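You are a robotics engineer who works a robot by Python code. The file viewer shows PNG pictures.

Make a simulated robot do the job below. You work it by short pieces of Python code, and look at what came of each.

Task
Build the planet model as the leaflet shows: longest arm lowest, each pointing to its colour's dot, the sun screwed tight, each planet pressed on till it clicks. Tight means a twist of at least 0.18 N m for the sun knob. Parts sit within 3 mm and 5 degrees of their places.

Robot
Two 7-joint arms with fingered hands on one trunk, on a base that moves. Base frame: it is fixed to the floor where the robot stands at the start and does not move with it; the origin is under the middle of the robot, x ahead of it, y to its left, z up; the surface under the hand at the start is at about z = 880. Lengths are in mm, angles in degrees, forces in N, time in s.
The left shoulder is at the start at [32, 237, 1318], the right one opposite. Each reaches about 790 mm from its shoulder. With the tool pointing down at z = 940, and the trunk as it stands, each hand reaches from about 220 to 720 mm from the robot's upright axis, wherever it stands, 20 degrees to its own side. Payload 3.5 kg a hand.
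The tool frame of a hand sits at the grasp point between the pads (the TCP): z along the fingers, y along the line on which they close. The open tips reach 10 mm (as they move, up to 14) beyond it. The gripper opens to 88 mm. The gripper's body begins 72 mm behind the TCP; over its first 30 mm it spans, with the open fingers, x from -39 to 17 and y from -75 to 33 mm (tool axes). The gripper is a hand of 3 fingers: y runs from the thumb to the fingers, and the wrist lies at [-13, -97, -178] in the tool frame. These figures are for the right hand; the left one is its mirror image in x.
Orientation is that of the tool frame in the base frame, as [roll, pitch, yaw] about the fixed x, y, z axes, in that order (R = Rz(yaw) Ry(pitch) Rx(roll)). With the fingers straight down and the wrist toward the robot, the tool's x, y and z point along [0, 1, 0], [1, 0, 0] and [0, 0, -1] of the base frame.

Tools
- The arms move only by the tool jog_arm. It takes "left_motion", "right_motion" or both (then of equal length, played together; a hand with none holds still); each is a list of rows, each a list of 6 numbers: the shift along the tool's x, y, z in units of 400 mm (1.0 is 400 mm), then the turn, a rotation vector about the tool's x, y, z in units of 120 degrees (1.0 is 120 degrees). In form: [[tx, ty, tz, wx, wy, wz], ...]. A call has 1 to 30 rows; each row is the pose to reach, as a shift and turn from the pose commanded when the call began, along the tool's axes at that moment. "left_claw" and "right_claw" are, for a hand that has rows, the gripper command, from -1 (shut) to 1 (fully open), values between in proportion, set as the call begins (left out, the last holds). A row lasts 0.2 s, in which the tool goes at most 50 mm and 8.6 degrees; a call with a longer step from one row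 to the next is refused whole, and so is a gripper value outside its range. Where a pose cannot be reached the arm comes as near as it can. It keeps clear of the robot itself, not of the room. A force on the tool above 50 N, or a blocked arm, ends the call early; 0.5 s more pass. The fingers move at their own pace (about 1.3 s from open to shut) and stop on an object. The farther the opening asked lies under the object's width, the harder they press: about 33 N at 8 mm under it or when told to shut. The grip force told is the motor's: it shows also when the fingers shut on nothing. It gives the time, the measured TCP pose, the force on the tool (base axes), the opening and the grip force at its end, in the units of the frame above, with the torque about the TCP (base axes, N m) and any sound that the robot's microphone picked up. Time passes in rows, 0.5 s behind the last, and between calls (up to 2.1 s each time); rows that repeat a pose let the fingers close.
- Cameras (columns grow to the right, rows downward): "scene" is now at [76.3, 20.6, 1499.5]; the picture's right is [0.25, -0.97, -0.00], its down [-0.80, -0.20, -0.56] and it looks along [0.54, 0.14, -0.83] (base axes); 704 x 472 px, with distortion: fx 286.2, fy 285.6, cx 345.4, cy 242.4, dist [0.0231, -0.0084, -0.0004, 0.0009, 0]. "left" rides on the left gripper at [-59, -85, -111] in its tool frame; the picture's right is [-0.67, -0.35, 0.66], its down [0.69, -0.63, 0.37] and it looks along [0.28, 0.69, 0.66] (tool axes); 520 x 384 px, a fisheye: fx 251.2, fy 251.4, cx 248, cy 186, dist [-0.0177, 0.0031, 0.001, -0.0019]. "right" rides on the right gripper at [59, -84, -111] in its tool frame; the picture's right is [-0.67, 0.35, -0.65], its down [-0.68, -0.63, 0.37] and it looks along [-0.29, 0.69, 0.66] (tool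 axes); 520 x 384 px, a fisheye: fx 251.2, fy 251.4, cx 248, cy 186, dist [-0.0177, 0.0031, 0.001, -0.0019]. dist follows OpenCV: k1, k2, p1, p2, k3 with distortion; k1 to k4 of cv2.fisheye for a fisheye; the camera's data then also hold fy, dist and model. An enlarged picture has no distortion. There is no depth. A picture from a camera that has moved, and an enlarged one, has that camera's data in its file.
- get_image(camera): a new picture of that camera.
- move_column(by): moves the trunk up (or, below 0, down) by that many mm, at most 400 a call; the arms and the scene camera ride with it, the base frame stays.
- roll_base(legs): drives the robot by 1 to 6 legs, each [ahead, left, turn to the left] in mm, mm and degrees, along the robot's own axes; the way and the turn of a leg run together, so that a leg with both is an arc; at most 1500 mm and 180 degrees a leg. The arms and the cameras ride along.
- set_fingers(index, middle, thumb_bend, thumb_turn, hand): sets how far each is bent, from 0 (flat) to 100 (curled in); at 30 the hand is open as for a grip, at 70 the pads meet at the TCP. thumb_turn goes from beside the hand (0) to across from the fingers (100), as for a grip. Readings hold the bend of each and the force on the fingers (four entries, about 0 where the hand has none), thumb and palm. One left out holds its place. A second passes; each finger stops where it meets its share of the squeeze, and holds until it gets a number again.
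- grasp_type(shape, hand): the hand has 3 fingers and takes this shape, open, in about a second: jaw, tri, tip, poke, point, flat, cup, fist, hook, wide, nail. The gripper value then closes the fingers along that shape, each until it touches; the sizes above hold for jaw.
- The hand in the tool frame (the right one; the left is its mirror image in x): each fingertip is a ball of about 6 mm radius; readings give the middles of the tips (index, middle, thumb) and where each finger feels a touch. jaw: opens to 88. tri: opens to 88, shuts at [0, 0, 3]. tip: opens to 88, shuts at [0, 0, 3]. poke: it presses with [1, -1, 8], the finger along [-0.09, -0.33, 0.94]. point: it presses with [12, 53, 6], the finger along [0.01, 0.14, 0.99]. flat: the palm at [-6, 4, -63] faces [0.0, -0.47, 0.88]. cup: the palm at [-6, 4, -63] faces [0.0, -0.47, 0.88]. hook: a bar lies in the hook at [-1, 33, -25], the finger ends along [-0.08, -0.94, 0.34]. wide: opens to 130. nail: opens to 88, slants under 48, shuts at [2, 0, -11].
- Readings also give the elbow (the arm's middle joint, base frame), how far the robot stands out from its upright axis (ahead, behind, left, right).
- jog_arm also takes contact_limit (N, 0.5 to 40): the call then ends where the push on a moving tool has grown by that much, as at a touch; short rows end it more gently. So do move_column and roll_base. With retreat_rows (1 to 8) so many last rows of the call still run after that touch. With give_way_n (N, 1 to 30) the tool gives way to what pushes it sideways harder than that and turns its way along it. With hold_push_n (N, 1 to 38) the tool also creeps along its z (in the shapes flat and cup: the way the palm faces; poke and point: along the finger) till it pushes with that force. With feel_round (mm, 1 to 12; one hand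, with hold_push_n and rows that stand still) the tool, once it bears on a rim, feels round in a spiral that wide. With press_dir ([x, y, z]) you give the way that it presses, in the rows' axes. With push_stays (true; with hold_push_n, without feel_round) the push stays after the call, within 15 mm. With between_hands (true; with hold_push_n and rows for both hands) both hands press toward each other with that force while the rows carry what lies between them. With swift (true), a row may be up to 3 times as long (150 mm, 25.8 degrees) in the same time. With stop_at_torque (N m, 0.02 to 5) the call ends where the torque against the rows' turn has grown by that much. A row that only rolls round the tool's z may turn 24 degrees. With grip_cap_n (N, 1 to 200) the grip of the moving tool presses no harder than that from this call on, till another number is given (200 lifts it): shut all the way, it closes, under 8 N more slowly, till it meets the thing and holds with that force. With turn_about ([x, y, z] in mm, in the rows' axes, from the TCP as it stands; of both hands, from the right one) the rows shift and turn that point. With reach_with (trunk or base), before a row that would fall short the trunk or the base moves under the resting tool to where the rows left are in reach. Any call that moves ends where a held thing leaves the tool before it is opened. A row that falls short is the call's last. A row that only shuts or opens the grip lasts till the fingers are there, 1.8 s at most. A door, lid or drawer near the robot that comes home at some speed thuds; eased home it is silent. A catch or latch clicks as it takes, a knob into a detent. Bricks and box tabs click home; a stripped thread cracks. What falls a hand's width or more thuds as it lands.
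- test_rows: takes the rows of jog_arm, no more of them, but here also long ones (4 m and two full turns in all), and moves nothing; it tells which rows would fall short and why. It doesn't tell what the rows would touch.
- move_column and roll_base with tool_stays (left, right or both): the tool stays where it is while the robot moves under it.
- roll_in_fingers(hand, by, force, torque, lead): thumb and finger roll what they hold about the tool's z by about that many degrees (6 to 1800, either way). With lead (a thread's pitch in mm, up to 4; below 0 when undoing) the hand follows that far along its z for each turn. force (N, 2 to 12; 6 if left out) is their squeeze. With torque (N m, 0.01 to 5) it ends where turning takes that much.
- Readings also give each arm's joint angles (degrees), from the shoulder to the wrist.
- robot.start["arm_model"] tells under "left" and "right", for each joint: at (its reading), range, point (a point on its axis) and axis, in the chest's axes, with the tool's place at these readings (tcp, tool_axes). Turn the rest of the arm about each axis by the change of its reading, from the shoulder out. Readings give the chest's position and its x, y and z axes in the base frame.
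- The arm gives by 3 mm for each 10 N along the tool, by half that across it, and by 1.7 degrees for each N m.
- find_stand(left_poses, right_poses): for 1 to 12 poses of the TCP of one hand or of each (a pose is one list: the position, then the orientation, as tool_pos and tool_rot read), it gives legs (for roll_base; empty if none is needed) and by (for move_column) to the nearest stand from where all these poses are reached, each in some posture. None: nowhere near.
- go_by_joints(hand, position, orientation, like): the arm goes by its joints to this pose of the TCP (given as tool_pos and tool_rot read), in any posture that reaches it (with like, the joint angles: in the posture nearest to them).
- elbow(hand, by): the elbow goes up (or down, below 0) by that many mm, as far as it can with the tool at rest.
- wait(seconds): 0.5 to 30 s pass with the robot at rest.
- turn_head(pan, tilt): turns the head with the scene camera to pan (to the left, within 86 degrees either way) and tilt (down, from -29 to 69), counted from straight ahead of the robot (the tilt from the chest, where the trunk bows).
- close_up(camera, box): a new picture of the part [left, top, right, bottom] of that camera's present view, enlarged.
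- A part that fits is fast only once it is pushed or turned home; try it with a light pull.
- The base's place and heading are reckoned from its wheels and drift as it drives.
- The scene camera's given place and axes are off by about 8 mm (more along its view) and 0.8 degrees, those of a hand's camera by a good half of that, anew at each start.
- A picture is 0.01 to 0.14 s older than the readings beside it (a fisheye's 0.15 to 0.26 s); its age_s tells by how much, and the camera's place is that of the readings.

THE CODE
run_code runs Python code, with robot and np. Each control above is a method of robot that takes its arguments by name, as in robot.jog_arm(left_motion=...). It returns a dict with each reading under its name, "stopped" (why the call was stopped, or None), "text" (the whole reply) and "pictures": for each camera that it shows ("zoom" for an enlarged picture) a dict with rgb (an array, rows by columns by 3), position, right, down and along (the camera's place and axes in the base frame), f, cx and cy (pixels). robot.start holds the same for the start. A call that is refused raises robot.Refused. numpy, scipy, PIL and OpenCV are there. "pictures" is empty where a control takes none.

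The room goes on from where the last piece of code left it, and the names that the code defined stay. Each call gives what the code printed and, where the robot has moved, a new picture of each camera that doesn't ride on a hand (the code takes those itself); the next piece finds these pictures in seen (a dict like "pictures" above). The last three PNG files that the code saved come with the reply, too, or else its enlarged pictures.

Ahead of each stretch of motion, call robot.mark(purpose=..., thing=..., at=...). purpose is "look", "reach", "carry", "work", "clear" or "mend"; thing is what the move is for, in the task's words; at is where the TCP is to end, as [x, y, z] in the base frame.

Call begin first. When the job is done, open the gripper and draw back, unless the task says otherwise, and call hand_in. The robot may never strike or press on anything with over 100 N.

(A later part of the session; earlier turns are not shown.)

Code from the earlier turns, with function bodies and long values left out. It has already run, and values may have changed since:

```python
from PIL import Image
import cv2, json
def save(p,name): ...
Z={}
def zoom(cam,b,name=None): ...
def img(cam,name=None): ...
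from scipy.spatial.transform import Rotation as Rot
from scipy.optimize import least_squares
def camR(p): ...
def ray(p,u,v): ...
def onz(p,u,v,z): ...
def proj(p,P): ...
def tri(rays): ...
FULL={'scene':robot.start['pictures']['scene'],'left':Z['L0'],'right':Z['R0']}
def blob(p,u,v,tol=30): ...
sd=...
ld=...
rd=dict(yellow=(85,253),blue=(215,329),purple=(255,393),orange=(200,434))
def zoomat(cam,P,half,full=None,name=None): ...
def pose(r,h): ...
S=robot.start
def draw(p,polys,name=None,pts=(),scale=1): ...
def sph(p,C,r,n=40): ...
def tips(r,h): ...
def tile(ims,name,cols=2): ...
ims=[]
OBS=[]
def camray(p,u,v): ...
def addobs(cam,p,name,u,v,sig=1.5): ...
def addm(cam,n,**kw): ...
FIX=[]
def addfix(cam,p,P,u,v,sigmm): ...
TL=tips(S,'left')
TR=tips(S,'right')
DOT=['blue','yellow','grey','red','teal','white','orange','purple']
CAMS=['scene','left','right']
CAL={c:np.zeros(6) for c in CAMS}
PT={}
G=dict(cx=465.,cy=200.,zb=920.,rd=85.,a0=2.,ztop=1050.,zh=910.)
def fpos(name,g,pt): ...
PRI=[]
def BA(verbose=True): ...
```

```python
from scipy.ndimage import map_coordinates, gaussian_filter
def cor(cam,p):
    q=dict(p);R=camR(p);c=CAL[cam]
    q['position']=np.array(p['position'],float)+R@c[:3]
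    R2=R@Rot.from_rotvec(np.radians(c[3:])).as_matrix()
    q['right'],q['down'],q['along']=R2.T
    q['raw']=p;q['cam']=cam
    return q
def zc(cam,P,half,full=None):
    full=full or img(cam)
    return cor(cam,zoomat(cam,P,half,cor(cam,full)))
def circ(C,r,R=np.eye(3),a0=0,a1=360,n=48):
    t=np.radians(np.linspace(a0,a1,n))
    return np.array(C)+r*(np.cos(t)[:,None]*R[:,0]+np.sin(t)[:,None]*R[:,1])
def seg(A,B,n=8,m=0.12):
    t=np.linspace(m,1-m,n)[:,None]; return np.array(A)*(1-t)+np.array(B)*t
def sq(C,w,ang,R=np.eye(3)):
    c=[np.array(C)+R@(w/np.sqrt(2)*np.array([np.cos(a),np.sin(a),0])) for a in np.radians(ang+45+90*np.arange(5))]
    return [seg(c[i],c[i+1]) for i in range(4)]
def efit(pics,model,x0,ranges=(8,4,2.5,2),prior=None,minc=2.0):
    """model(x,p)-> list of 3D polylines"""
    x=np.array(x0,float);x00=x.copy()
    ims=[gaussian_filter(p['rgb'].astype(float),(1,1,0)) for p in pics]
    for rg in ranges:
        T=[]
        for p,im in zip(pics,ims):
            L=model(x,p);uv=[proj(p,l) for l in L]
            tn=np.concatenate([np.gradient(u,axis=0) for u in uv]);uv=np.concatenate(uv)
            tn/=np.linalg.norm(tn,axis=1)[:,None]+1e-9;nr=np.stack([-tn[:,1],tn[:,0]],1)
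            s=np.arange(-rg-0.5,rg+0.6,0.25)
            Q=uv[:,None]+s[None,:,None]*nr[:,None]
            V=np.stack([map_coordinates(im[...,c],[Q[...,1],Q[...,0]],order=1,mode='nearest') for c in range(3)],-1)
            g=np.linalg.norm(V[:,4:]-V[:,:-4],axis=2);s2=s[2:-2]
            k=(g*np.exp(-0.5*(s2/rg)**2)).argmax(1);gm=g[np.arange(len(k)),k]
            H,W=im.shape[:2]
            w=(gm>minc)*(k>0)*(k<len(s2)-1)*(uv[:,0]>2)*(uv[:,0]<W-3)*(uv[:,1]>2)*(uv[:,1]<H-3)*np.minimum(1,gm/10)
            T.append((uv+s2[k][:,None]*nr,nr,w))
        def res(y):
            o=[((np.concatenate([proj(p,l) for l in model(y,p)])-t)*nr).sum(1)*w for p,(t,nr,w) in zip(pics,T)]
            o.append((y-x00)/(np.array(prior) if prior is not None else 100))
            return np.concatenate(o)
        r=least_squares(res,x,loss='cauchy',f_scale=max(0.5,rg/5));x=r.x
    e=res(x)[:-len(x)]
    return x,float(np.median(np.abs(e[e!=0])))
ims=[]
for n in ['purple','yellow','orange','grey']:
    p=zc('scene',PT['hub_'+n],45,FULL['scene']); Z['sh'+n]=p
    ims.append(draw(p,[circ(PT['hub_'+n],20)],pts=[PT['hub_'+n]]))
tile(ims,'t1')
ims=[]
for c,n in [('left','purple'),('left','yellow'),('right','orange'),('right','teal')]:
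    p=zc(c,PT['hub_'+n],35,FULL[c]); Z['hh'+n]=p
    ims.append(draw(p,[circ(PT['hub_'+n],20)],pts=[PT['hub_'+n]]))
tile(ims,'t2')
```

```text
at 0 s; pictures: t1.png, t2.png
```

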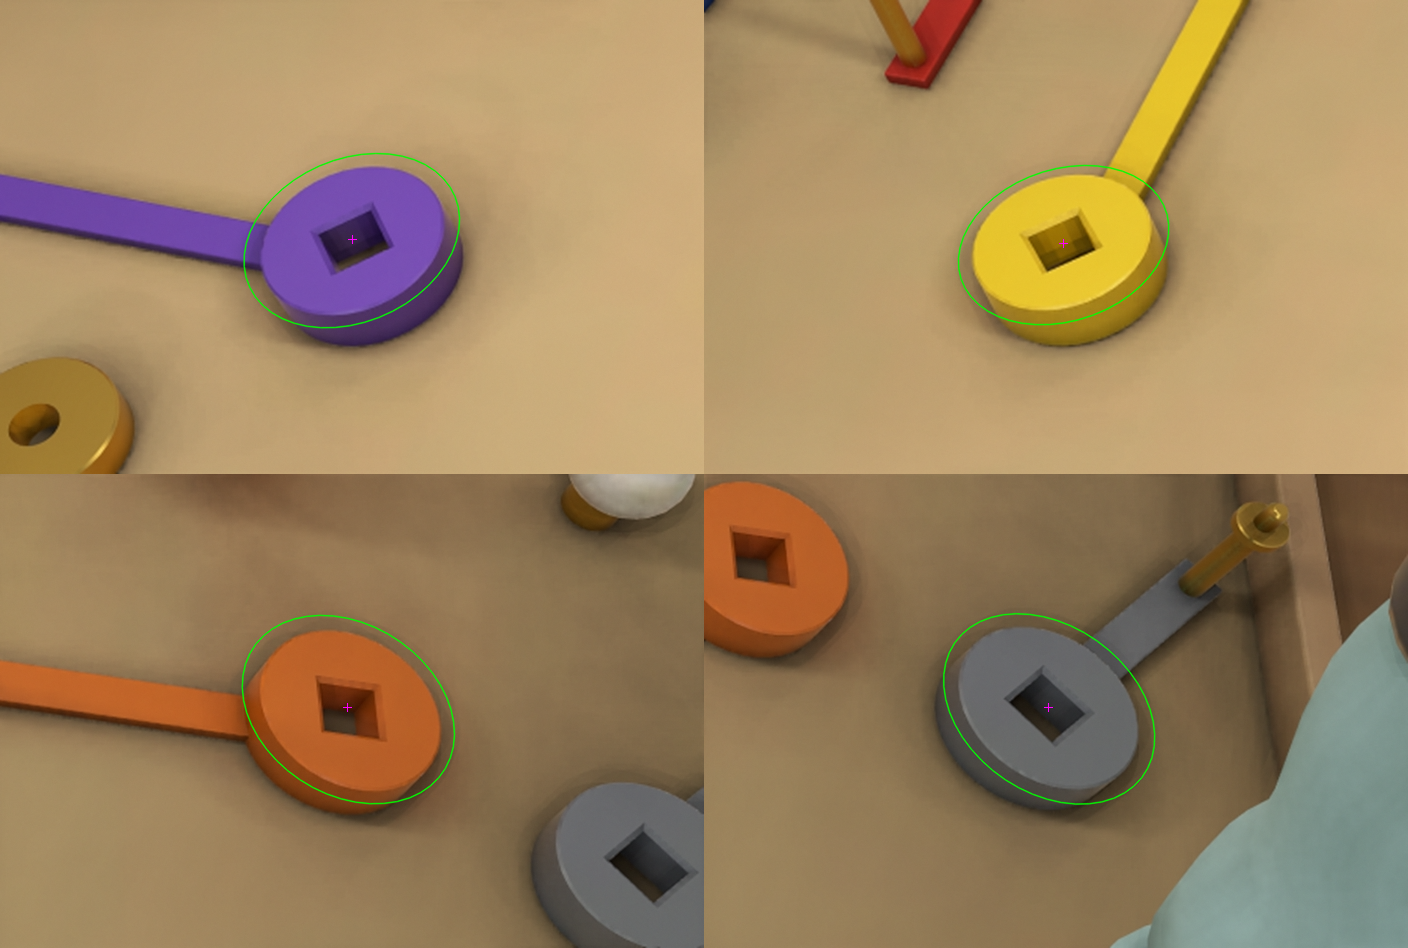

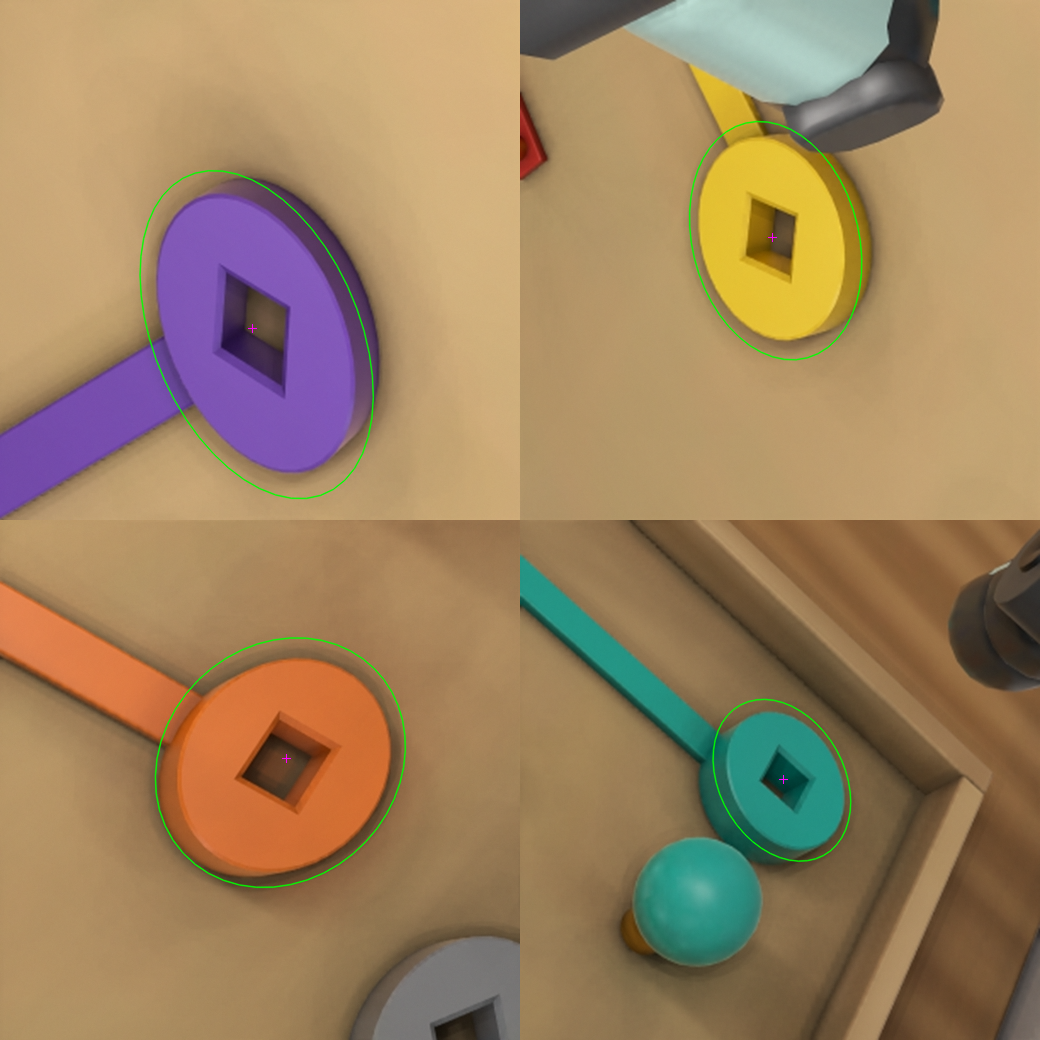

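```python
def view_ang(p,C,R=np.eye(3)):
    d=R.T@(p['position']-np.array(C)); return np.degrees(np.arctan2(d[1],d[0]))
def hubmodel(p,C,r,h,w,ang,R=np.eye(3)):
    a=view_ang(p,C,R)
    return [circ(C,r,R,n=60),circ(np.array(C)-h*R[:,2],r,R,a-70,a+70,24)]+sq(C,w,ang,R)
zh=G['zh']
PT['hub_black']=onz(cor('scene',Z['sl2']),94,265,zh+2);PT['washer']=onz(cor('scene',Z['sl2']),446,351,zh-4)
# bar ends
ends=dict(purple=('sl2',300,225),white=('sl1',268,137),blue=('sl1',390,166),red=('sl1',434,259),yellow=('sl1',604,168),teal=('sr1',338,218),orange=('sr2',229,249),grey=('sr2',649,285))
ARM={}
for n,(pn,u,v) in ends.items():
    E=onz(cor('scene',Z[pn]),u,v,zh-8);d=E-PT['hub_'+n]
    ARM[n]=dict(C=PT['hub_'+n].copy(),ang=np.degrees(np.arctan2(d[1],d[0])),L=np.hypot(d[0],d[1]))
    print(n,E,ARM[n])
sqoff=dict(purple=45,yellow=45,red=0,blue=0,teal=0,orange=0,grey=0,white=45)
ims=[]
for n in ends:
    A=ARM[n];p=zc('scene',A['C'],40,FULL['scene']);Z['sh'+n]=p
    x,e=efit([p],lambda x,p:hubmodel(p,[x[0],x[1],zh],x[2],x[3],x[4],x[5]),[A['C'][0],A['C'][1],17,11,11.5,A['ang']+sqoff[n]],ranges=(6,4,2.5,2))
    print(n,x,e,x[5]-A['ang'])
    A['C']=np.array([x[0],x[1],zh])
    im=draw(p,hubmodel(p,[x[0],x[1],zh],*x[2:]));u,v=proj(p,A['C'])[0].astype(int)
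    ims.append(im[max(0,v-150):v+150,max(0,u-170):u+170])
tile(ims,'t1',4)
```

```text
purple [379.22 556.14 890.78] {'C': array([385.84, 416.6 , 898.78]), 'ang': np.float64(92.71609883597806), 'L': np.float64(139.69217689205243)}
white [572.01 597.57 890.78] {'C': array([539.66, 653.05, 898.78]), 'ang': np.float64(-59.75457407760166), 'L': np.float64(64.21935364417762)}
blue [569.25 531.53 890.78] {'C': array([493.49, 542.77, 898.78]), 'ang': np.float64(-8.443896296939124), 'L': np.float64(76.58991828303398)}
red [521.06 483.2  890.78] {'C': array([612.3 , 488.19, 898.78]), 'ang': np.float64(-176.8660680146503), 'L': np.float64(91.37805488611701)}
yellow [593.6  432.99 890.78] {'C': array([480.17, 426.62, 898.78]), 'ang': np.float64(3.214047217307141), 'L': np.float64(113.60249010858574)}
teal [ 629.1  -126.37  890.78] {'C': array([ 635.82, -252.63,  898.78]), 'ang': np.float64(93.0443147281183), 'L': np.float64(126.43943363174645)}
orange [419.39 -97.18 890.78] {'C': array([ 429.45, -197.3 ,  898.78]), 'ang': np.float64(95.73678821488045), 'L': np.float64(100.62578184795824)}
grey [ 449.39 -286.79  890.78] {'C': array([ 409.88, -252.65,  898.78]), 'ang': np.float64(-40.83087174872818), 'L': np.float64(52.211319052840246)}
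purple [385.65 416.25  17.03  11.25  10.35 137.48] 0.22322478825626607 44.76454573683809
white [539.32 653.37  17.07  10.93  10.86 -12.57] 0.21390698324780313 47.18621371193552
blue [493.26 542.28  17.03  11.37  11.08  -5.53] 0.18492829713964756 2.9117721970026667
red [ 612.15  487.54   17.03   11.51   11.25 -176.57] 0.22327193574399623 0.2931917314259067
yellow [480.39 427.07  17.03  11.79  10.14  46.3 ] 0.2682542284346422 43.0847942470921
teal [ 635.12 -252.49   17.     10.97   11.     93.74] 0.20922676874543217 0.6908115041144498
orange [ 429.02 -197.68   17.03   10.95   10.37   95.28] 0.27262886107655676 -0.4577636742164799
grey [ 409.92 -252.43   17.01   11.29   10.28  -40.  ] 0.2308291889318106 0.8302398043449841
at 0 s; pictures: t1.png
```

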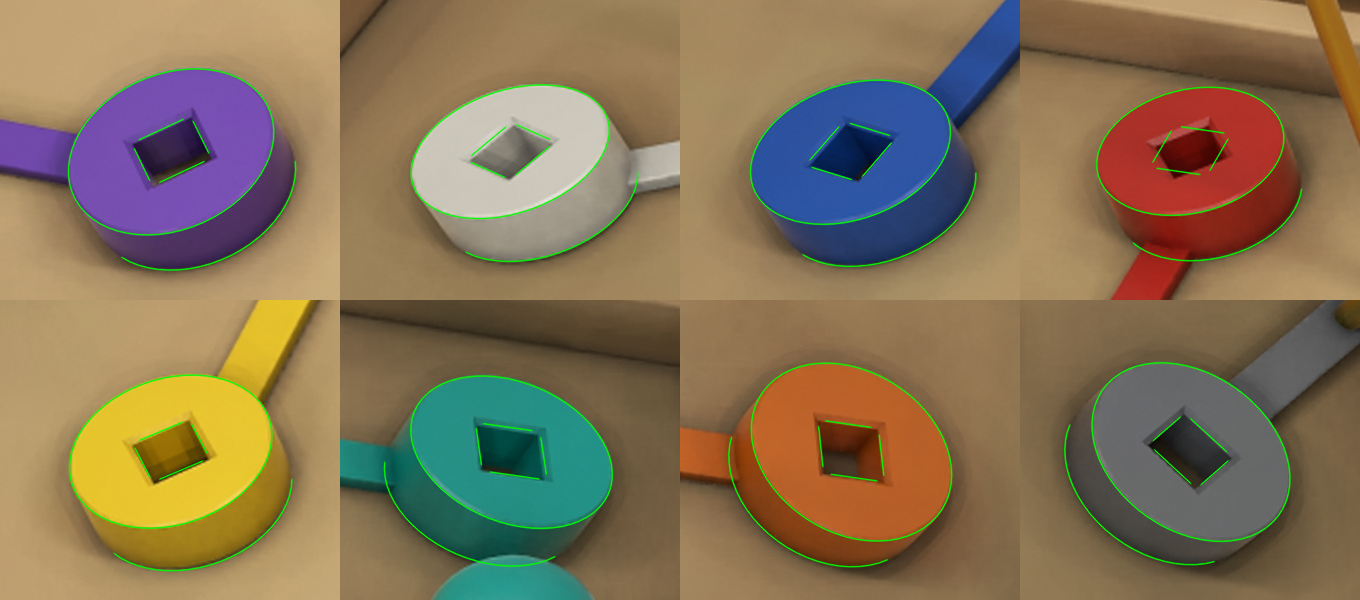

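```python
ims=[]
p=zc('scene',PT['hub_black'],40,FULL['scene'])
x,e=efit([p],lambda x,p:hubmodel(p,[x[0],x[1],zh-11.5+x[3]],x[2],x[3],x[4],x[5]),[*PT['hub_black'][:2],18,14,11,40],ranges=(12,8,6,4,2.5,2));print('spacer',x,e);SPC=x
ims.append(draw(p,hubmodel(p,[x[0],x[1],zh-11.5+x[3]],*x[2:])))
p=zc('scene',PT['washer'],40,FULL['scene'])
def wm(x,p):
    C=np.array([x[0],x[1],zh-11.5+x[3]]);a=view_ang(p,C)
    return [circ(C,x[2]),circ(C-[0,0,x[3]],x[2],a0=a-70,a1=a+70),circ(C,x[4])]
x,e=efit([p],wm,[*PT['washer'][:2],15,7,4],ranges=(12,8,6,4,2.5,2));print('washer',x,e);WSH=x
ims.append(draw(p,wm(x,p)))
top=np.array([G['cx'],G['cy'],G['ztop']])
p=zc('scene',top-[0,0,10],30,FULL['scene']);Z['ptop']=p
ims.append(draw(p,[circ(top,4)]+sq(top-[0,0,20],10,G['a0'])))
p=zc('left',top-[0,0,10],15,FULL['left']);Z['ptopl']=p
ims.append(draw(p,[circ(top,4)]+sq(top-[0,0,20],10,G['a0'])))
tile(ims,'t1')
ims=[]
p=zc('right',[400,-25,915],40,FULL['right']);Z['sunr']=p;ims.append(p['rgb'])
p=zc('scene',[400,-25,915],40,FULL['scene']);Z['suns']=p;ims.append(p['rgb'])
p=zc('left',PT['pl_grey'],40,FULL['left']);ims.append(p['rgb'])
p=zc('scene',PT['tip_teal'],30,FULL['scene']);ims.append(p['rgb'])
tile(ims,'t2')
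```

```text
spacer [333.75 620.44  17.06  13.29  10.73  36.52] 0.2510934909046886
washer [335.15 455.7   15.     8.31   4.59] 0.2750062782324185
at 0 s; pictures: t1.png, t2.png
```

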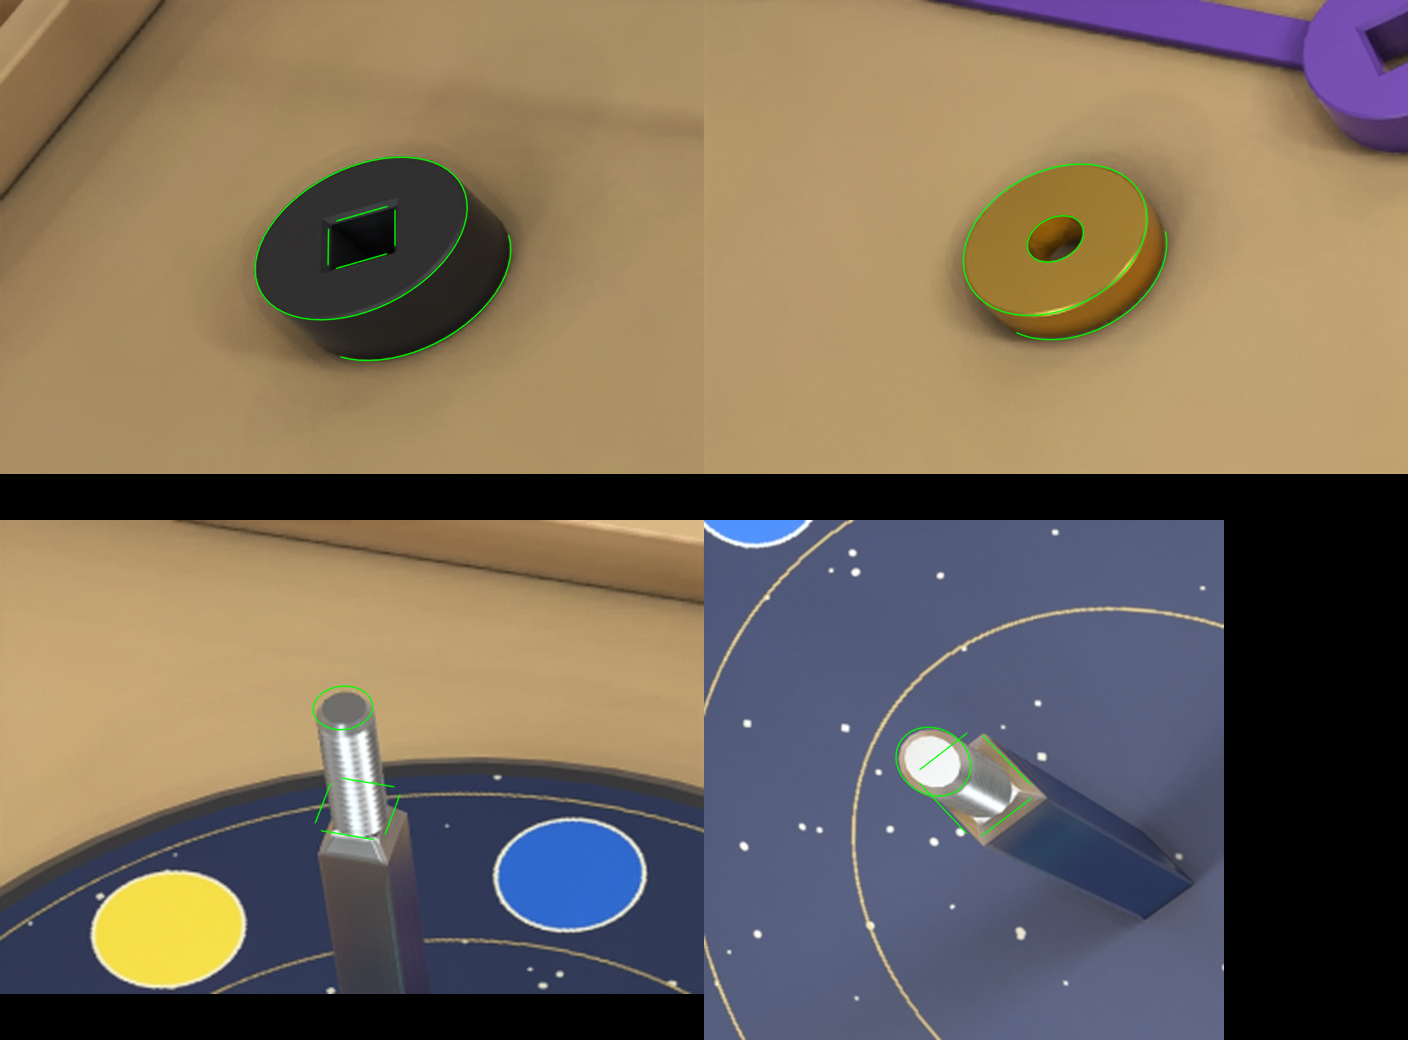

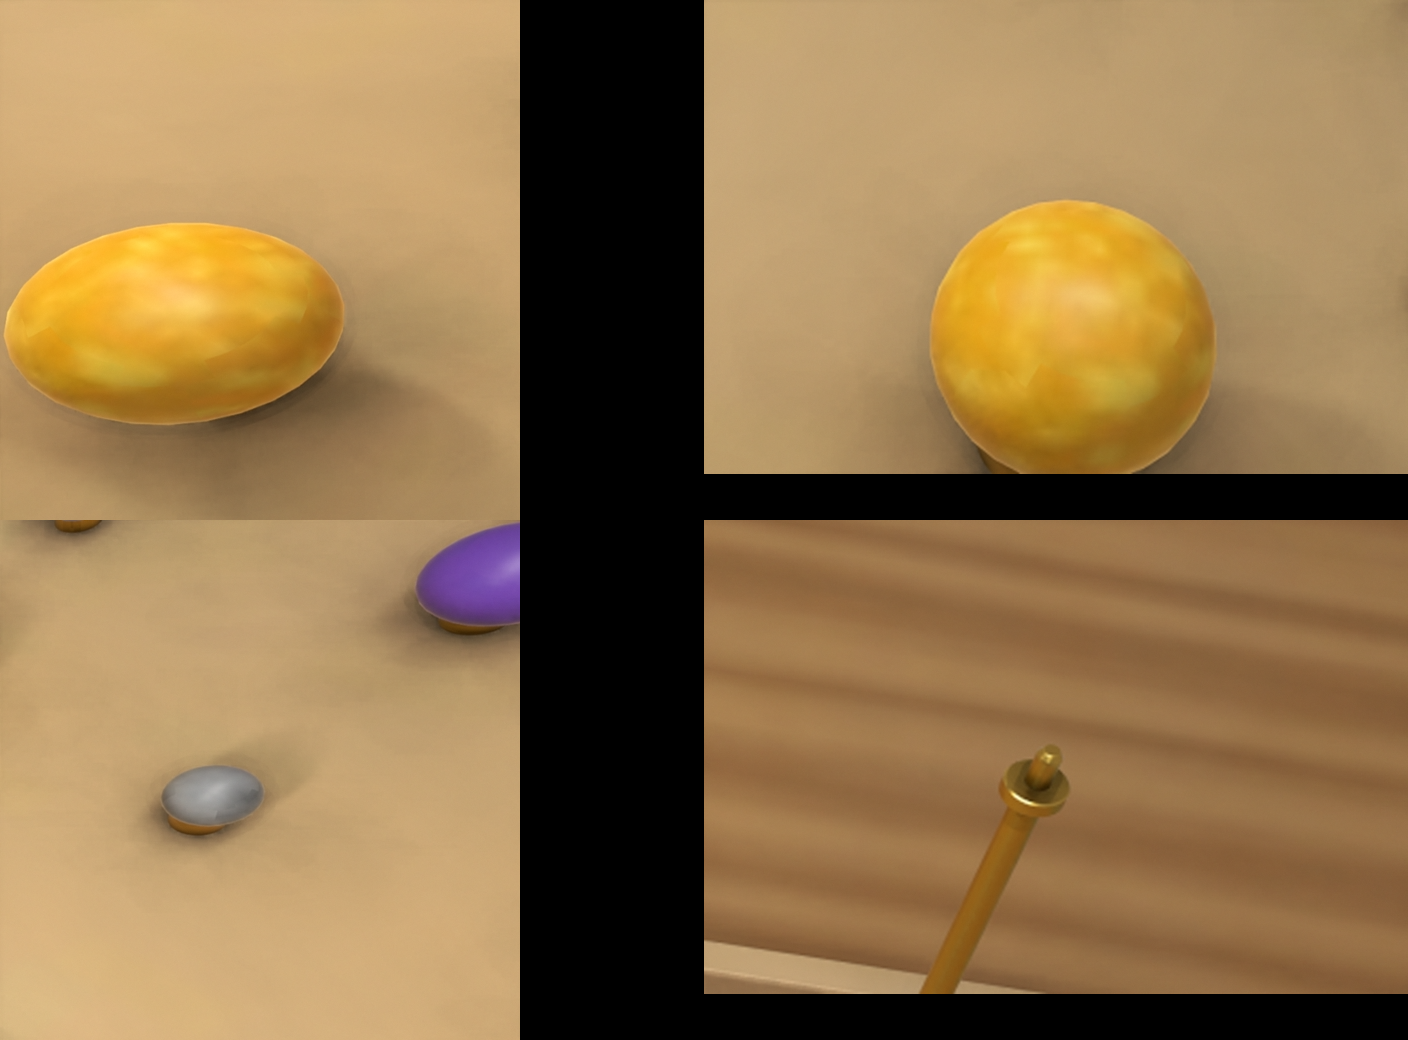

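```python
sc=cor('scene',FULL['scene']);lc=cor('left',FULL['left']);rc=cor('right',FULL['right'])
def xyint(r1,r2):
    (o1,d1),(o2,d2)=r1,r2
    t=np.linalg.solve(np.stack([d1[:2],-d2[:2]],1),(o2-o1)[:2]);return (o1+t[0]*d1)[:2]
print('right corner',xyint(ray(sc,630,2),ray(rc,440,60)),xyint(ray(sc,540,140),ray(lc,420,5)))
for uv in [(522,166),(192,123),(72,264),(77,262),(165,157),(518,210),(497,350),(342,182),(209,165),(352,145)]: print(uv,onz(sc,*uv,880),onz(sc,*uv,900))
print('leaflet top right',tri([ray(sc,354,63),ray(lc,222,77)]))
print('leaflet bottom right',tri([ray(sc,342,182),ray(lc,339,181)]))
for uv in [(236,303),(170,410),(436,346),(436,395)]: print('floor',uv,onz(sc,*uv,0))
Image.fromarray(cv2.resize(FULL['scene']['rgb'],None,fx=2,fy=2,interpolation=cv2.INTER_CUBIC)).save('t1.png')
tile([cv2.resize(FULL[h]['rgb'],None,fx=1.5,fy=1.5,interpolation=cv2.INTER_CUBIC) for h in ['left','right']],'t2')
```

```text
right corner [ 827.05 -301.89] [ 806.82 -295.45]
(522, 166) [ 900.2  -335.36  880.  ] [ 873.33 -323.46  900.  ]
(192, 123) [841.66 771.98 880.  ] [816.73 747.34 900.  ]
(72, 264) [259.69 742.12 880.  ] [253.95 718.47 900.  ]
(77, 262) [267.28 734.87 880.  ] [261.3  711.46 900.  ]
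(165, 157) [658.23 757.24 880.  ] [639.35 733.09 900.  ]
(518, 210) [ 708.91 -310.01  880.  ] [ 688.35 -298.95  900.  ]
(497, 350) [ 305.67 -239.26  880.  ] [ 298.41 -230.54  900.  ]
(342, 182) [693.7 187.7 880. ] [673.64 182.34 900.  ]
(209, 165) [660.27 605.8  880.  ] [641.32 586.64 900.  ]
(352, 145) [869.34 199.56 880.  ] [843.49 193.8  900.  ]
leaflet top right (array([ 839.39,  193.95, 1143.19]), [np.float64(0.4055772049002758), np.float64(0.40557720490018934)])
leaflet bottom right (array([682.11, 185.26, 890.96]), [np.float64(0.7078974765789268), np.float64(0.7078974765788794)])
floor (236, 303) [526.12 746.31   0.  ]
floor (170, 410) [ -5.31 799.     0.  ]
floor (436, 346) [ 567.62 -329.07    0.  ]
floor (436, 395) [ 347.03 -344.42    0.  ]
at 0 s; pictures: t1.png, t2.png
```

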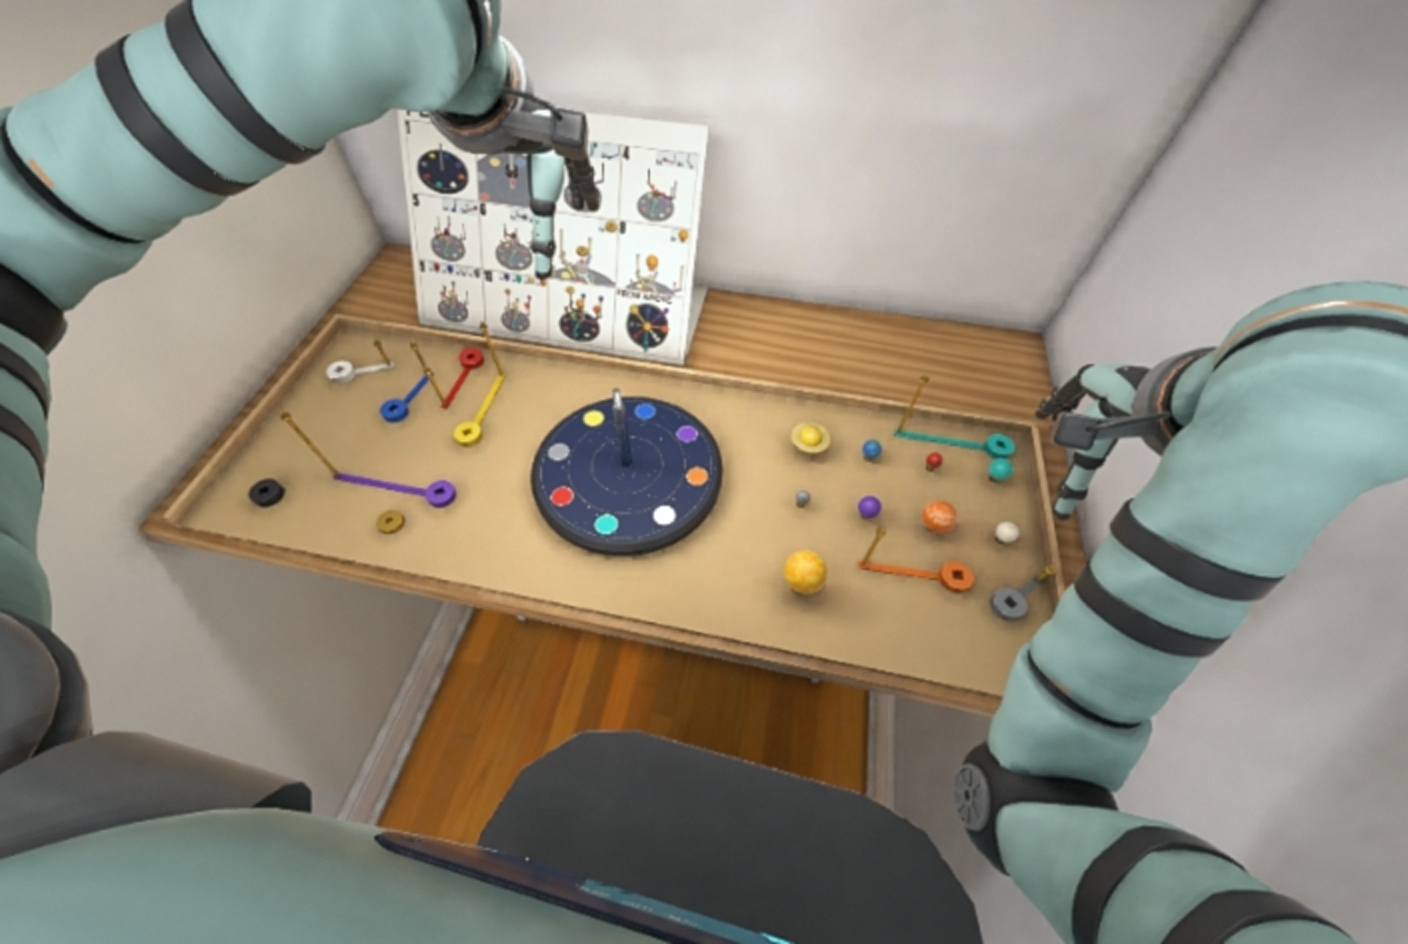

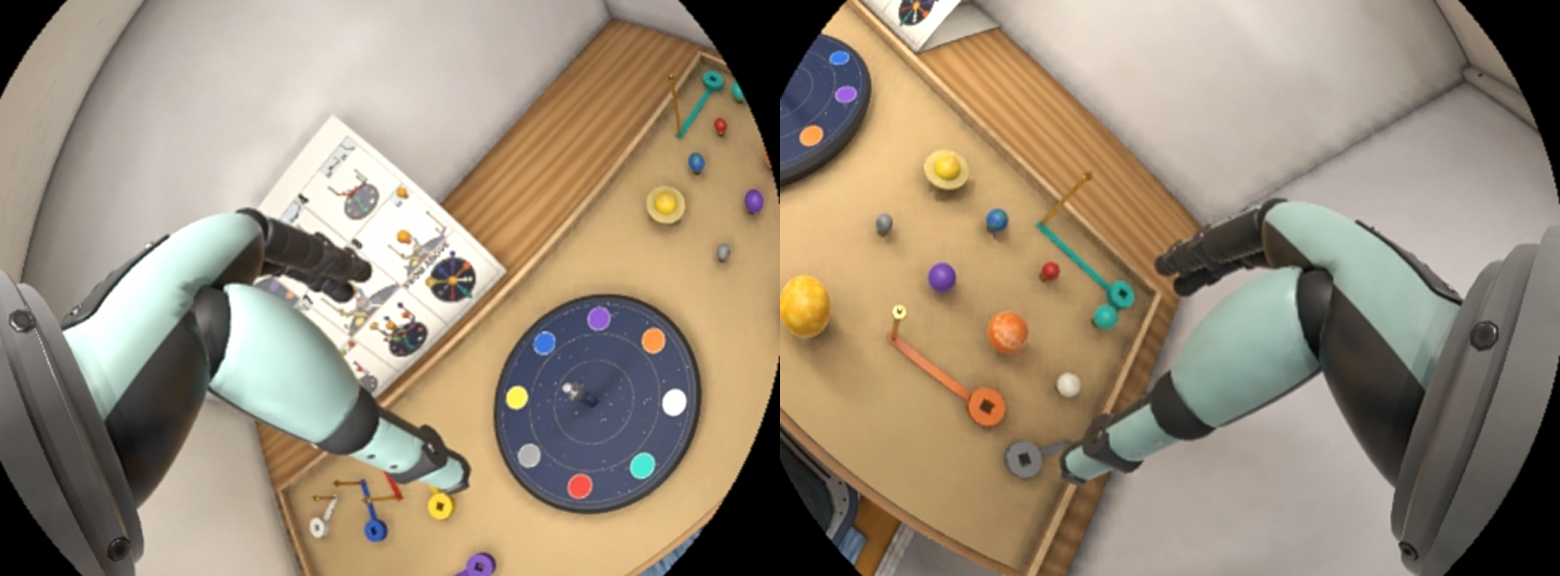

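```python
AM=S['arm_model']
def rodr(a,t):
    K=np.array([[0,-a[2],a[1]],[a[2],0,-a[0]],[-a[1],a[0],0]]);return np.eye(3)+np.sin(t)*K+(1-np.cos(t))*K@K
KM={h:dict(at=np.array(AM[h]['at']),pt=np.array(AM[h]['point']),ax=np.array([np.array(a)/np.linalg.norm(a) for a in AM[h]['axis']]),tcp=np.array(AM[h]['tcp']),R=np.array(AM[h]['tool_axes']).T,rng=np.array(AM[h]['range'])) for h in ['left','right']}
def chest(r): return np.array(r['chest position'],float),np.array(r['chest axes'],float).T
def fk(h,q,ch):
    m=KM[h];R=ch[1].copy();t=ch[0].copy();P=[];A=[]
    for i in range(7):
        P.append(R@m['pt'][i]+t);A.append(R@m['ax'][i])
        Ri=rodr(m['ax'][i],np.radians(q[i]-m['at'][i]))
        t=t+R@(m['pt'][i]-Ri@m['pt'][i]);R=R@Ri
    return R@m['tcp']+t,R@m['R'],np.array(P),np.array(A)
CH0=chest(S)
for h in KM:
    p,R,P,A=fk(h,KM[h]['at'],CH0);print(h,p,pose(S,h)[0]);print(P);print('in tool',(P[4:]-p)@R,A[4:]@R)
ims=[];ims2=[]
for h in ['left','right']:
    p,R=pose(S,h);sg=1 if h=='right' else -1
    ax=np.array([0,.615,.788]);W=np.array([-13*sg,-97,-178.])
    Rr=R@np.stack([[1,0,0],np.cross(ax,[1,0,0]),ax],1)
    pic=zc('scene',p+R@[0,-50,-100],150,FULL['scene']);Z['hand'+h]=pic
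    L=[circ(p+R@(W+ax*d),42,Rr) for d in (60,90)]+[sph(pic,p+R@W,50),sph(pic,p+R@[59*sg,-84,-111],5)]
    ims.append(draw(pic,L,scale=1.5))
tile(ims[:1],'t1',1);tile(ims[1:],'t2',1)
```

```text
left [ 484.13  233.02 1211.76] [ 486.9  233.1 1208.9]
[[  14.82  173.8  1310.21]
 [  32.28  238.21 1319.46]
 [  84.52  311.3  1309.5 ]
 [ 229.31  466.49 1295.2 ]
 [ 296.75  405.72 1326.11]
 [ 387.14  245.68 1389.53]
 [ 420.2   245.64 1345.66]]
in tool [[ 172.83 -187.17 -114.54]
 [  12.69  -96.87 -177.84]
 [  12.64  -63.84 -133.95]] [[ 0.82 -0.46  0.33]
 [-0.   -0.99  0.12]
 [ 0.   -0.6  -0.8 ]]
right [ 424.28 -190.66 1121.14] [ 426.  -190.7 1119.1]
[[  14.81 -172.2  1310.22]
 [  24.35 -238.9  1312.42]
 [  61.79 -223.27 1231.66]
 [ 175.42 -185.73 1055.76]
 [ 241.51 -188.16 1125.15]
 [ 327.38 -203.2  1298.94]
 [ 360.44 -203.24 1255.06]]
in tool [[   2.41 -182.78   -3.99]
 [ -12.65  -96.92 -177.79]
 [ -12.65  -63.85 -133.92]] [[-0.08  0.44 -0.89]
 [-0.37  0.92 -0.07]
 [ 0.    0.6   0.8 ]]
at 0 s; pictures: t1.png, t2.png
```

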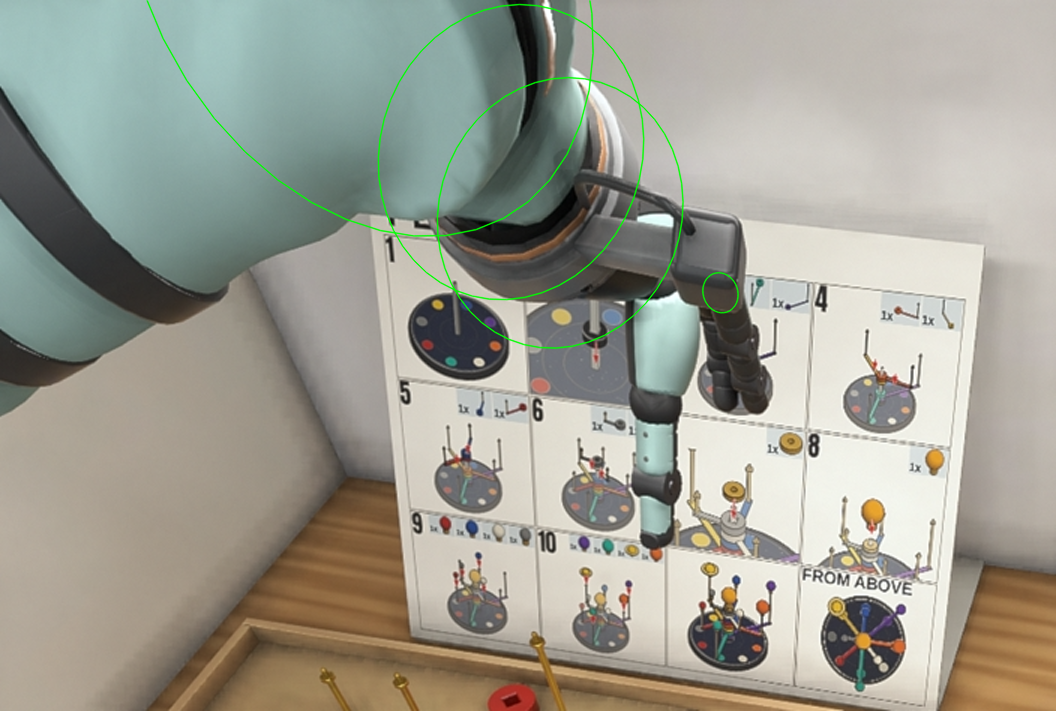

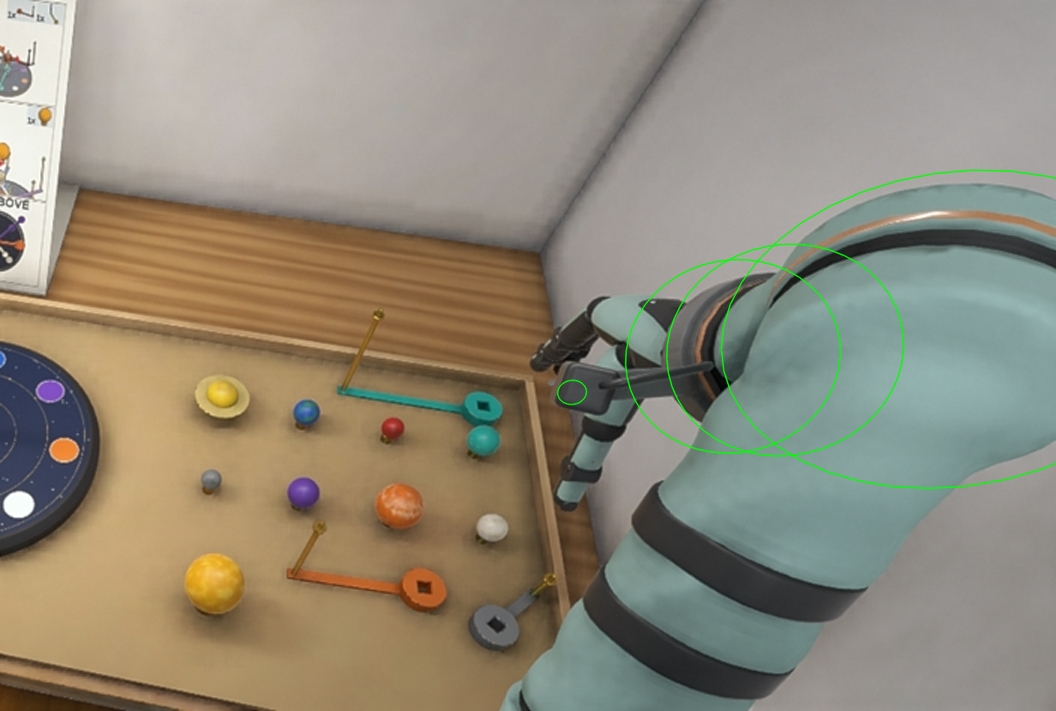

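```python
import time
def Rz(a): return Rot.from_euler('z',a,degrees=True).as_matrix()
def Ry(a): return Rot.from_euler('y',a,degrees=True).as_matrix()
def Rx(a): return Rot.from_euler('x',a,degrees=True).as_matrix()
RD=np.array([[0,1,0],[1,0,0],[0,0,-1.]]).T
SG={'right':1,'left':-1}
def Rtool(h,psi,tilt=0,pitch=0):
    # tilt>0: the body leans to the side away from the hand camera
    return Rz(psi)@RD@Ry(SG[h]*tilt)@Rx(pitch)
print(Rtool('right',0,25).T@[0,0,1],Rtool('left',0,25).T@[0,0,1])
def rv(R):
    c=np.clip((np.trace(R)-1)/2,-1,1);t=np.arccos(c)
    v=np.array([R[2,1]-R[1,2],R[0,2]-R[2,0],R[1,0]-R[0,1]])/2
    if t<1e-6: return v
    if t>3.1: return Rot.from_matrix(R).as_rotvec()
    return v*t/np.sin(t)
def ik(h,p,R,q0,ch,it=30,bias=0.0):
    q=np.array(q0,float);rng=KM[h]['rng']
    for k in range(it):
        p1,R1,P,A=fk(h,q,ch)
        e=np.concatenate([(p-p1)/300,rv(R@R1.T)])
        if np.abs(e).max()<1e-3 and (k>0 or not bias): break
        J=np.concatenate([np.cross(A,p1-P).T/300,A.T])
        mg=np.minimum(q-rng[:,0],rng[:,1]-q);w=np.clip(mg/20,0.05,1)
        Jp=(w[:,None]*J.T)@np.linalg.inv((J*w)@J.T+1e-4*np.eye(6))
        dq=Jp@e
        if bias and k==0:
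            g=np.where(q-rng[:,0]<25,1-(q-rng[:,0])/25,0)-np.where(rng[:,1]-q<25,1-(rng[:,1]-q)/25,0)
            dq=dq+(np.eye(7)-Jp@J)@g*bias
        dq*=min(1,0.4/(np.abs(dq).max()+1e-9))
        q=np.clip(q+np.degrees(dq),rng[:,0],rng[:,1])
    return q,np.abs(e).max()
def margin(h,q):
    rng=KM[h]['rng'];return np.minimum(q-rng[:,0],rng[:,1]-q).min()
ch=(CH0[0]+[0,200,0],CH0[1])
seeds=[KM['left']['at'],KM['right']['at']*[1,1,-1,1,-1,1,-1],(KM['left']['at']+KM['right']['at']*[1,1,-1,1,-1,1,-1])/2]
for h in KM:
    for q in [KM['left']['at'],KM['left']['at']*[1,1,-1,1,-1,1,-1],KM['right']['at'],KM['right']['at']*[1,1,-1,1,-1,1,-1],[0,0,0,10,0,0,0]]:
        p,R,P,A=fk(h,np.array(q,float),CH0);print(h,np.array(q),p,R[:,2],R[:,1],P[3])
```

```text
[ 0.42  0.   -0.91] [-0.42  0.   -0.91]
left [  59.94   65.11  -37.39  115.63   94.96 -107.95   89.99] [ 484.13  233.02 1211.76] [ 0. -0. -1.] [1. 0. 0.] [ 229.31  466.49 1295.2 ]
left [  59.94   65.11   37.39  115.63  -94.96 -107.95  -89.99] [ -35.84  395.06 1546.77] [-0.79 -0.61  0.03] [-0.56  0.71 -0.42] [ 207.11  485.07 1314.94]
left [  28.28   -8.11    5.85  128.94   57.86 -158.64   64.36] [ 424.29  192.28 1120.94] [-0.  0. -1.] [ 1.  0. -0.] [ 175.37  187.23 1055.61]
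left [  28.28   -8.11   -5.85  128.94  -57.86 -158.64  -64.36] [ 204.02  318.83 1281.23] [-0.63  0.69  0.36] [ 0.1   0.53 -0.84] [ 174.18  181.5  1056.17]
left [ 0  0  0 10  0  0  0] [ 58.67 228.64 519.25] [-0.47  0.   -0.88] [ 0.88 -0.   -0.47] [  39.16  241.17 1008.58]
right [  59.94   65.11  -37.39  115.63   94.96 -107.95   89.99] [ 484.11 -231.45 1211.8 ] [ 0.  0. -1.] [ 1. -0.  0.] [ 229.32 -464.88 1295.36]
right [  59.94   65.11   37.39  115.63  -94.96 -107.95  -89.99] [ -35.81 -393.5  1546.77] [-0.79  0.61  0.03] [-0.56 -0.71 -0.42] [ 206.98 -483.55 1315.1 ]
right [  28.28   -8.11    5.85  128.94   57.86 -158.64   64.36] [ 424.28 -190.66 1121.14] [-0. -0. -1.] [ 1. -0. -0.] [ 175.42 -185.73 1055.76]
right [  28.28   -8.11   -5.85  128.94  -57.86 -158.64  -64.36] [ 203.99 -317.1  1281.33] [-0.63 -0.69  0.36] [ 0.1  -0.53 -0.84] [ 174.24 -179.97 1056.32]
right [ 0  0  0 10  0  0  0] [  58.74 -227.02  519.45] [-0.47 -0.   -0.88] [ 0.88  0.   -0.47] [  39.26 -239.67 1008.7 ]
at 0 s; pictures: none, as the robot has not moved
```

```python
AX=np.array([0,.6,.8]);W0=np.array([-12.7,-97,-178.])
def caps(a,b,r,n=4): return [list(np.array(a)*(1-t)+np.array(b)*t)+[r] for t in np.linspace(0,1,n)]
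def handsph(h,op=46):
    y=op/2+6
    L=[list(W0)+[52],list(W0+AX*50)+[36],list(W0+AX*80)+[37],[-11,-45,-90,30],[-10,-10,-85,27],[-4,15,-78,22],[62,-88,-118,20],[35,-75,-118,14]]
    for x in (5,-9): L+=caps([x,y,6],[x*1.3,y+10,-25],7)+caps([x*1.3,y+10,-25],[x*1.5,25,-68],9)
    L+=caps([0,-y,5],[0,-y-8,-25],7)+caps([0,-y-8,-25],[2,-32,-68],13)
    L=np.array(L,float);L[:,0]*=SG[h];return L
ZF=G['zh']-11.7
ORDER=['purple','teal','yellow','orange','red','blue','white','grey']
LEN=dict(zip(ORDER,138-12*np.arange(8)));RODH=dict(zip(ORDER,[125,113,100,87,73,62,50,38]))
for n,a in dict(purple=92.6,teal=93.4,yellow=2.5,orange=95.5,red=183.1,blue=-7.5,white=-59,grey=-40.5).items(): ARM[n]['ang']=a
def dirv(a): return np.array([np.cos(np.radians(a)),np.sin(np.radians(a)),0])
def tang(n): return G['a0']+45*DOT.index(n)
def armobs(n,base,ang,planet=0):
    E=base+dirv(ang)*LEN[n]
    L=caps(E,E+[0,0,RODH[n]-3],5,12)+caps(base+dirv(ang)*20+[0,0,2],E+[0,0,2],5,10)
    if planet: L.append(list(E+[0,0,RODH[n]+10])+[planet])
    return L
def seat(n): return np.array([G['cx'],G['cy'],G['zb']+14+12*ORDER.index(n)])
PLR=dict(yellow=24,blue=11.5,red=10,teal=14,grey=8,purple=13,orange=18,white=11)
def world(done=(),skip=()):
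    L=[]
    for n in ORDER:
        if n in skip: continue
        if n in done: L+=armobs(n,seat(n),tang(n))
        else: L+=armobs(n,np.array([*ARM[n]['C'][:2],ZF]),ARM[n]['ang'])+[[*ARM[n]['C'][:2],ZF-3,17]]
    for n in ORDER:
        if 'pl_'+n not in skip: L.append(list(PT['pl_'+n])+[PLR[n]])
    if 'sun' not in skip: L.append([392,-33,ZF+34,22])
    return np.array(L,float)
def wallclr(P,r):
    P=np.atleast_2d(P)
    return np.minimum(P[:,1]-(-333+(P[:,0]-900)*0.042),(770+(P[:,0]-842)*0.042)-P[:,1])-r
def leafclr(P,r):
    d=((675-(P[:,1]-185)*0.042+(P[:,2]-890)*0.62)-P[:,0])*0.85-r
    return np.where((P[:,1]>185-r)&(P[:,1]<610+r),d,999)
def handclr(h,p,R,Wd,op=46):
    s=handsph(h,op);C=p+s[:,:3]@R.T
    d=(np.linalg.norm(C[:,None]-Wd[None,:,:3],axis=2)-s[:,3:]-Wd[None,:,3]).min() if len(Wd) else 999
    return min(d,wallclr(C,s[:,3]).min(),leafclr(C,s[:,3]).min())
def postures(h,p,R,ch):
    out=[]
    for q0 in [KM['left']['at'],KM['right']['at'],[30,30,-20,90,70,-120,70],[20,20,0,80,20,-100,0],[50,50,-60,90,130,-100,130]]:
        q,e=ik(h,p,R,q0,ch,25)
        if e<2e-3 and q[5]<0:
            P=fk(h,q,ch)[2];out.append((min(margin(h,q),25),wallclr(P[3],70)[0],q))
    return out
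t=time.time()
def table(n,h,tilt,ch,psis):
    k=ORDER.index(n);done=ORDER[:k];A=ARM[n];D=(tang(n)-A['ang']+180)%360-180
    Wd=world(done,[n])
    for psi in psis:
        rel=(A['ang']-psi+180)%360-180
        if abs(abs(rel)-90)>56: continue
        row=[]
        for C,ps,ang in [(np.array([*A['C'][:2],ZF]),psi,A['ang']),(seat(n),psi+D,tang(n))]:
            R=Rtool(h,ps,tilt);p=C+[0,0,8]-R@[0,0,6]
            c=handclr(h,p,R,Wd);own=handclr(h,p,R,np.array(armobs(n,C,ang)[:12]))
            po=[x for x in postures(h,p,R,ch)]
            best=max(po,key=lambda x:min(x[0],x[1]/2)) if po else None
            row.append('psi%5.0f clr%4.0f own%4.0f '%((ps+180)%360-180,c,own)+('m%3.0f wall%4.0f'%best[:2] if best else '   -----      '))
        if '---' not in ''.join(row): print(n,h,'rel%5.0f'%rel,' | '.join(row))
for n,h,tl in [('purple','left',25),('teal','right',25),('teal','left',25),('yellow','left',25),('orange','right',15),('orange','left',15)]:
    table(n,h,tl,ch,range(-150,151,15))
print(time.time()-t)
```

```text
purple left rel -117 psi -150 clr  39 own  99 m 19 wall 166 | psi   75 clr 167 own  99 m  9 wall 334
teal right rel  138 psi  -45 clr  -4 own  32 m 25 wall 106 | psi   44 clr  21 own  63 m 25 wall 180
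yellow left rel   78 psi  -75 clr -14 own  41 m 25 wall 148 | psi  -30 clr  13 own  41 m 25 wall 141
yellow left rel   62 psi  -60 clr  -5 own  46 m 25 wall 101 | psi  -15 clr   9 own  46 m 25 wall 137
yellow left rel   48 psi  -45 clr  -5 own  50 m 25 wall  70 | psi   -0 clr   7 own  50 m 25 wall 139
orange right rel -114 psi -150 clr   5 own  20 m  8 wall 321 | psi   27 clr   8 own  20 m 25 wall 168
orange right rel -130 psi -135 clr   9 own  11 m  9 wall 280 | psi   42 clr   7 own  11 m 25 wall 171
orange right rel -144 psi -120 clr   7 own  10 m 22 wall 261 | psi   57 clr   4 own  10 m 25 wall 184
orange right rel  -54 psi  150 clr  16 own  46 m 11 wall 170 | psi  -33 clr  23 own  46 m 24 wall 283
6.08383321762085
at 0 s; pictures: none, as the robot has not moved
```

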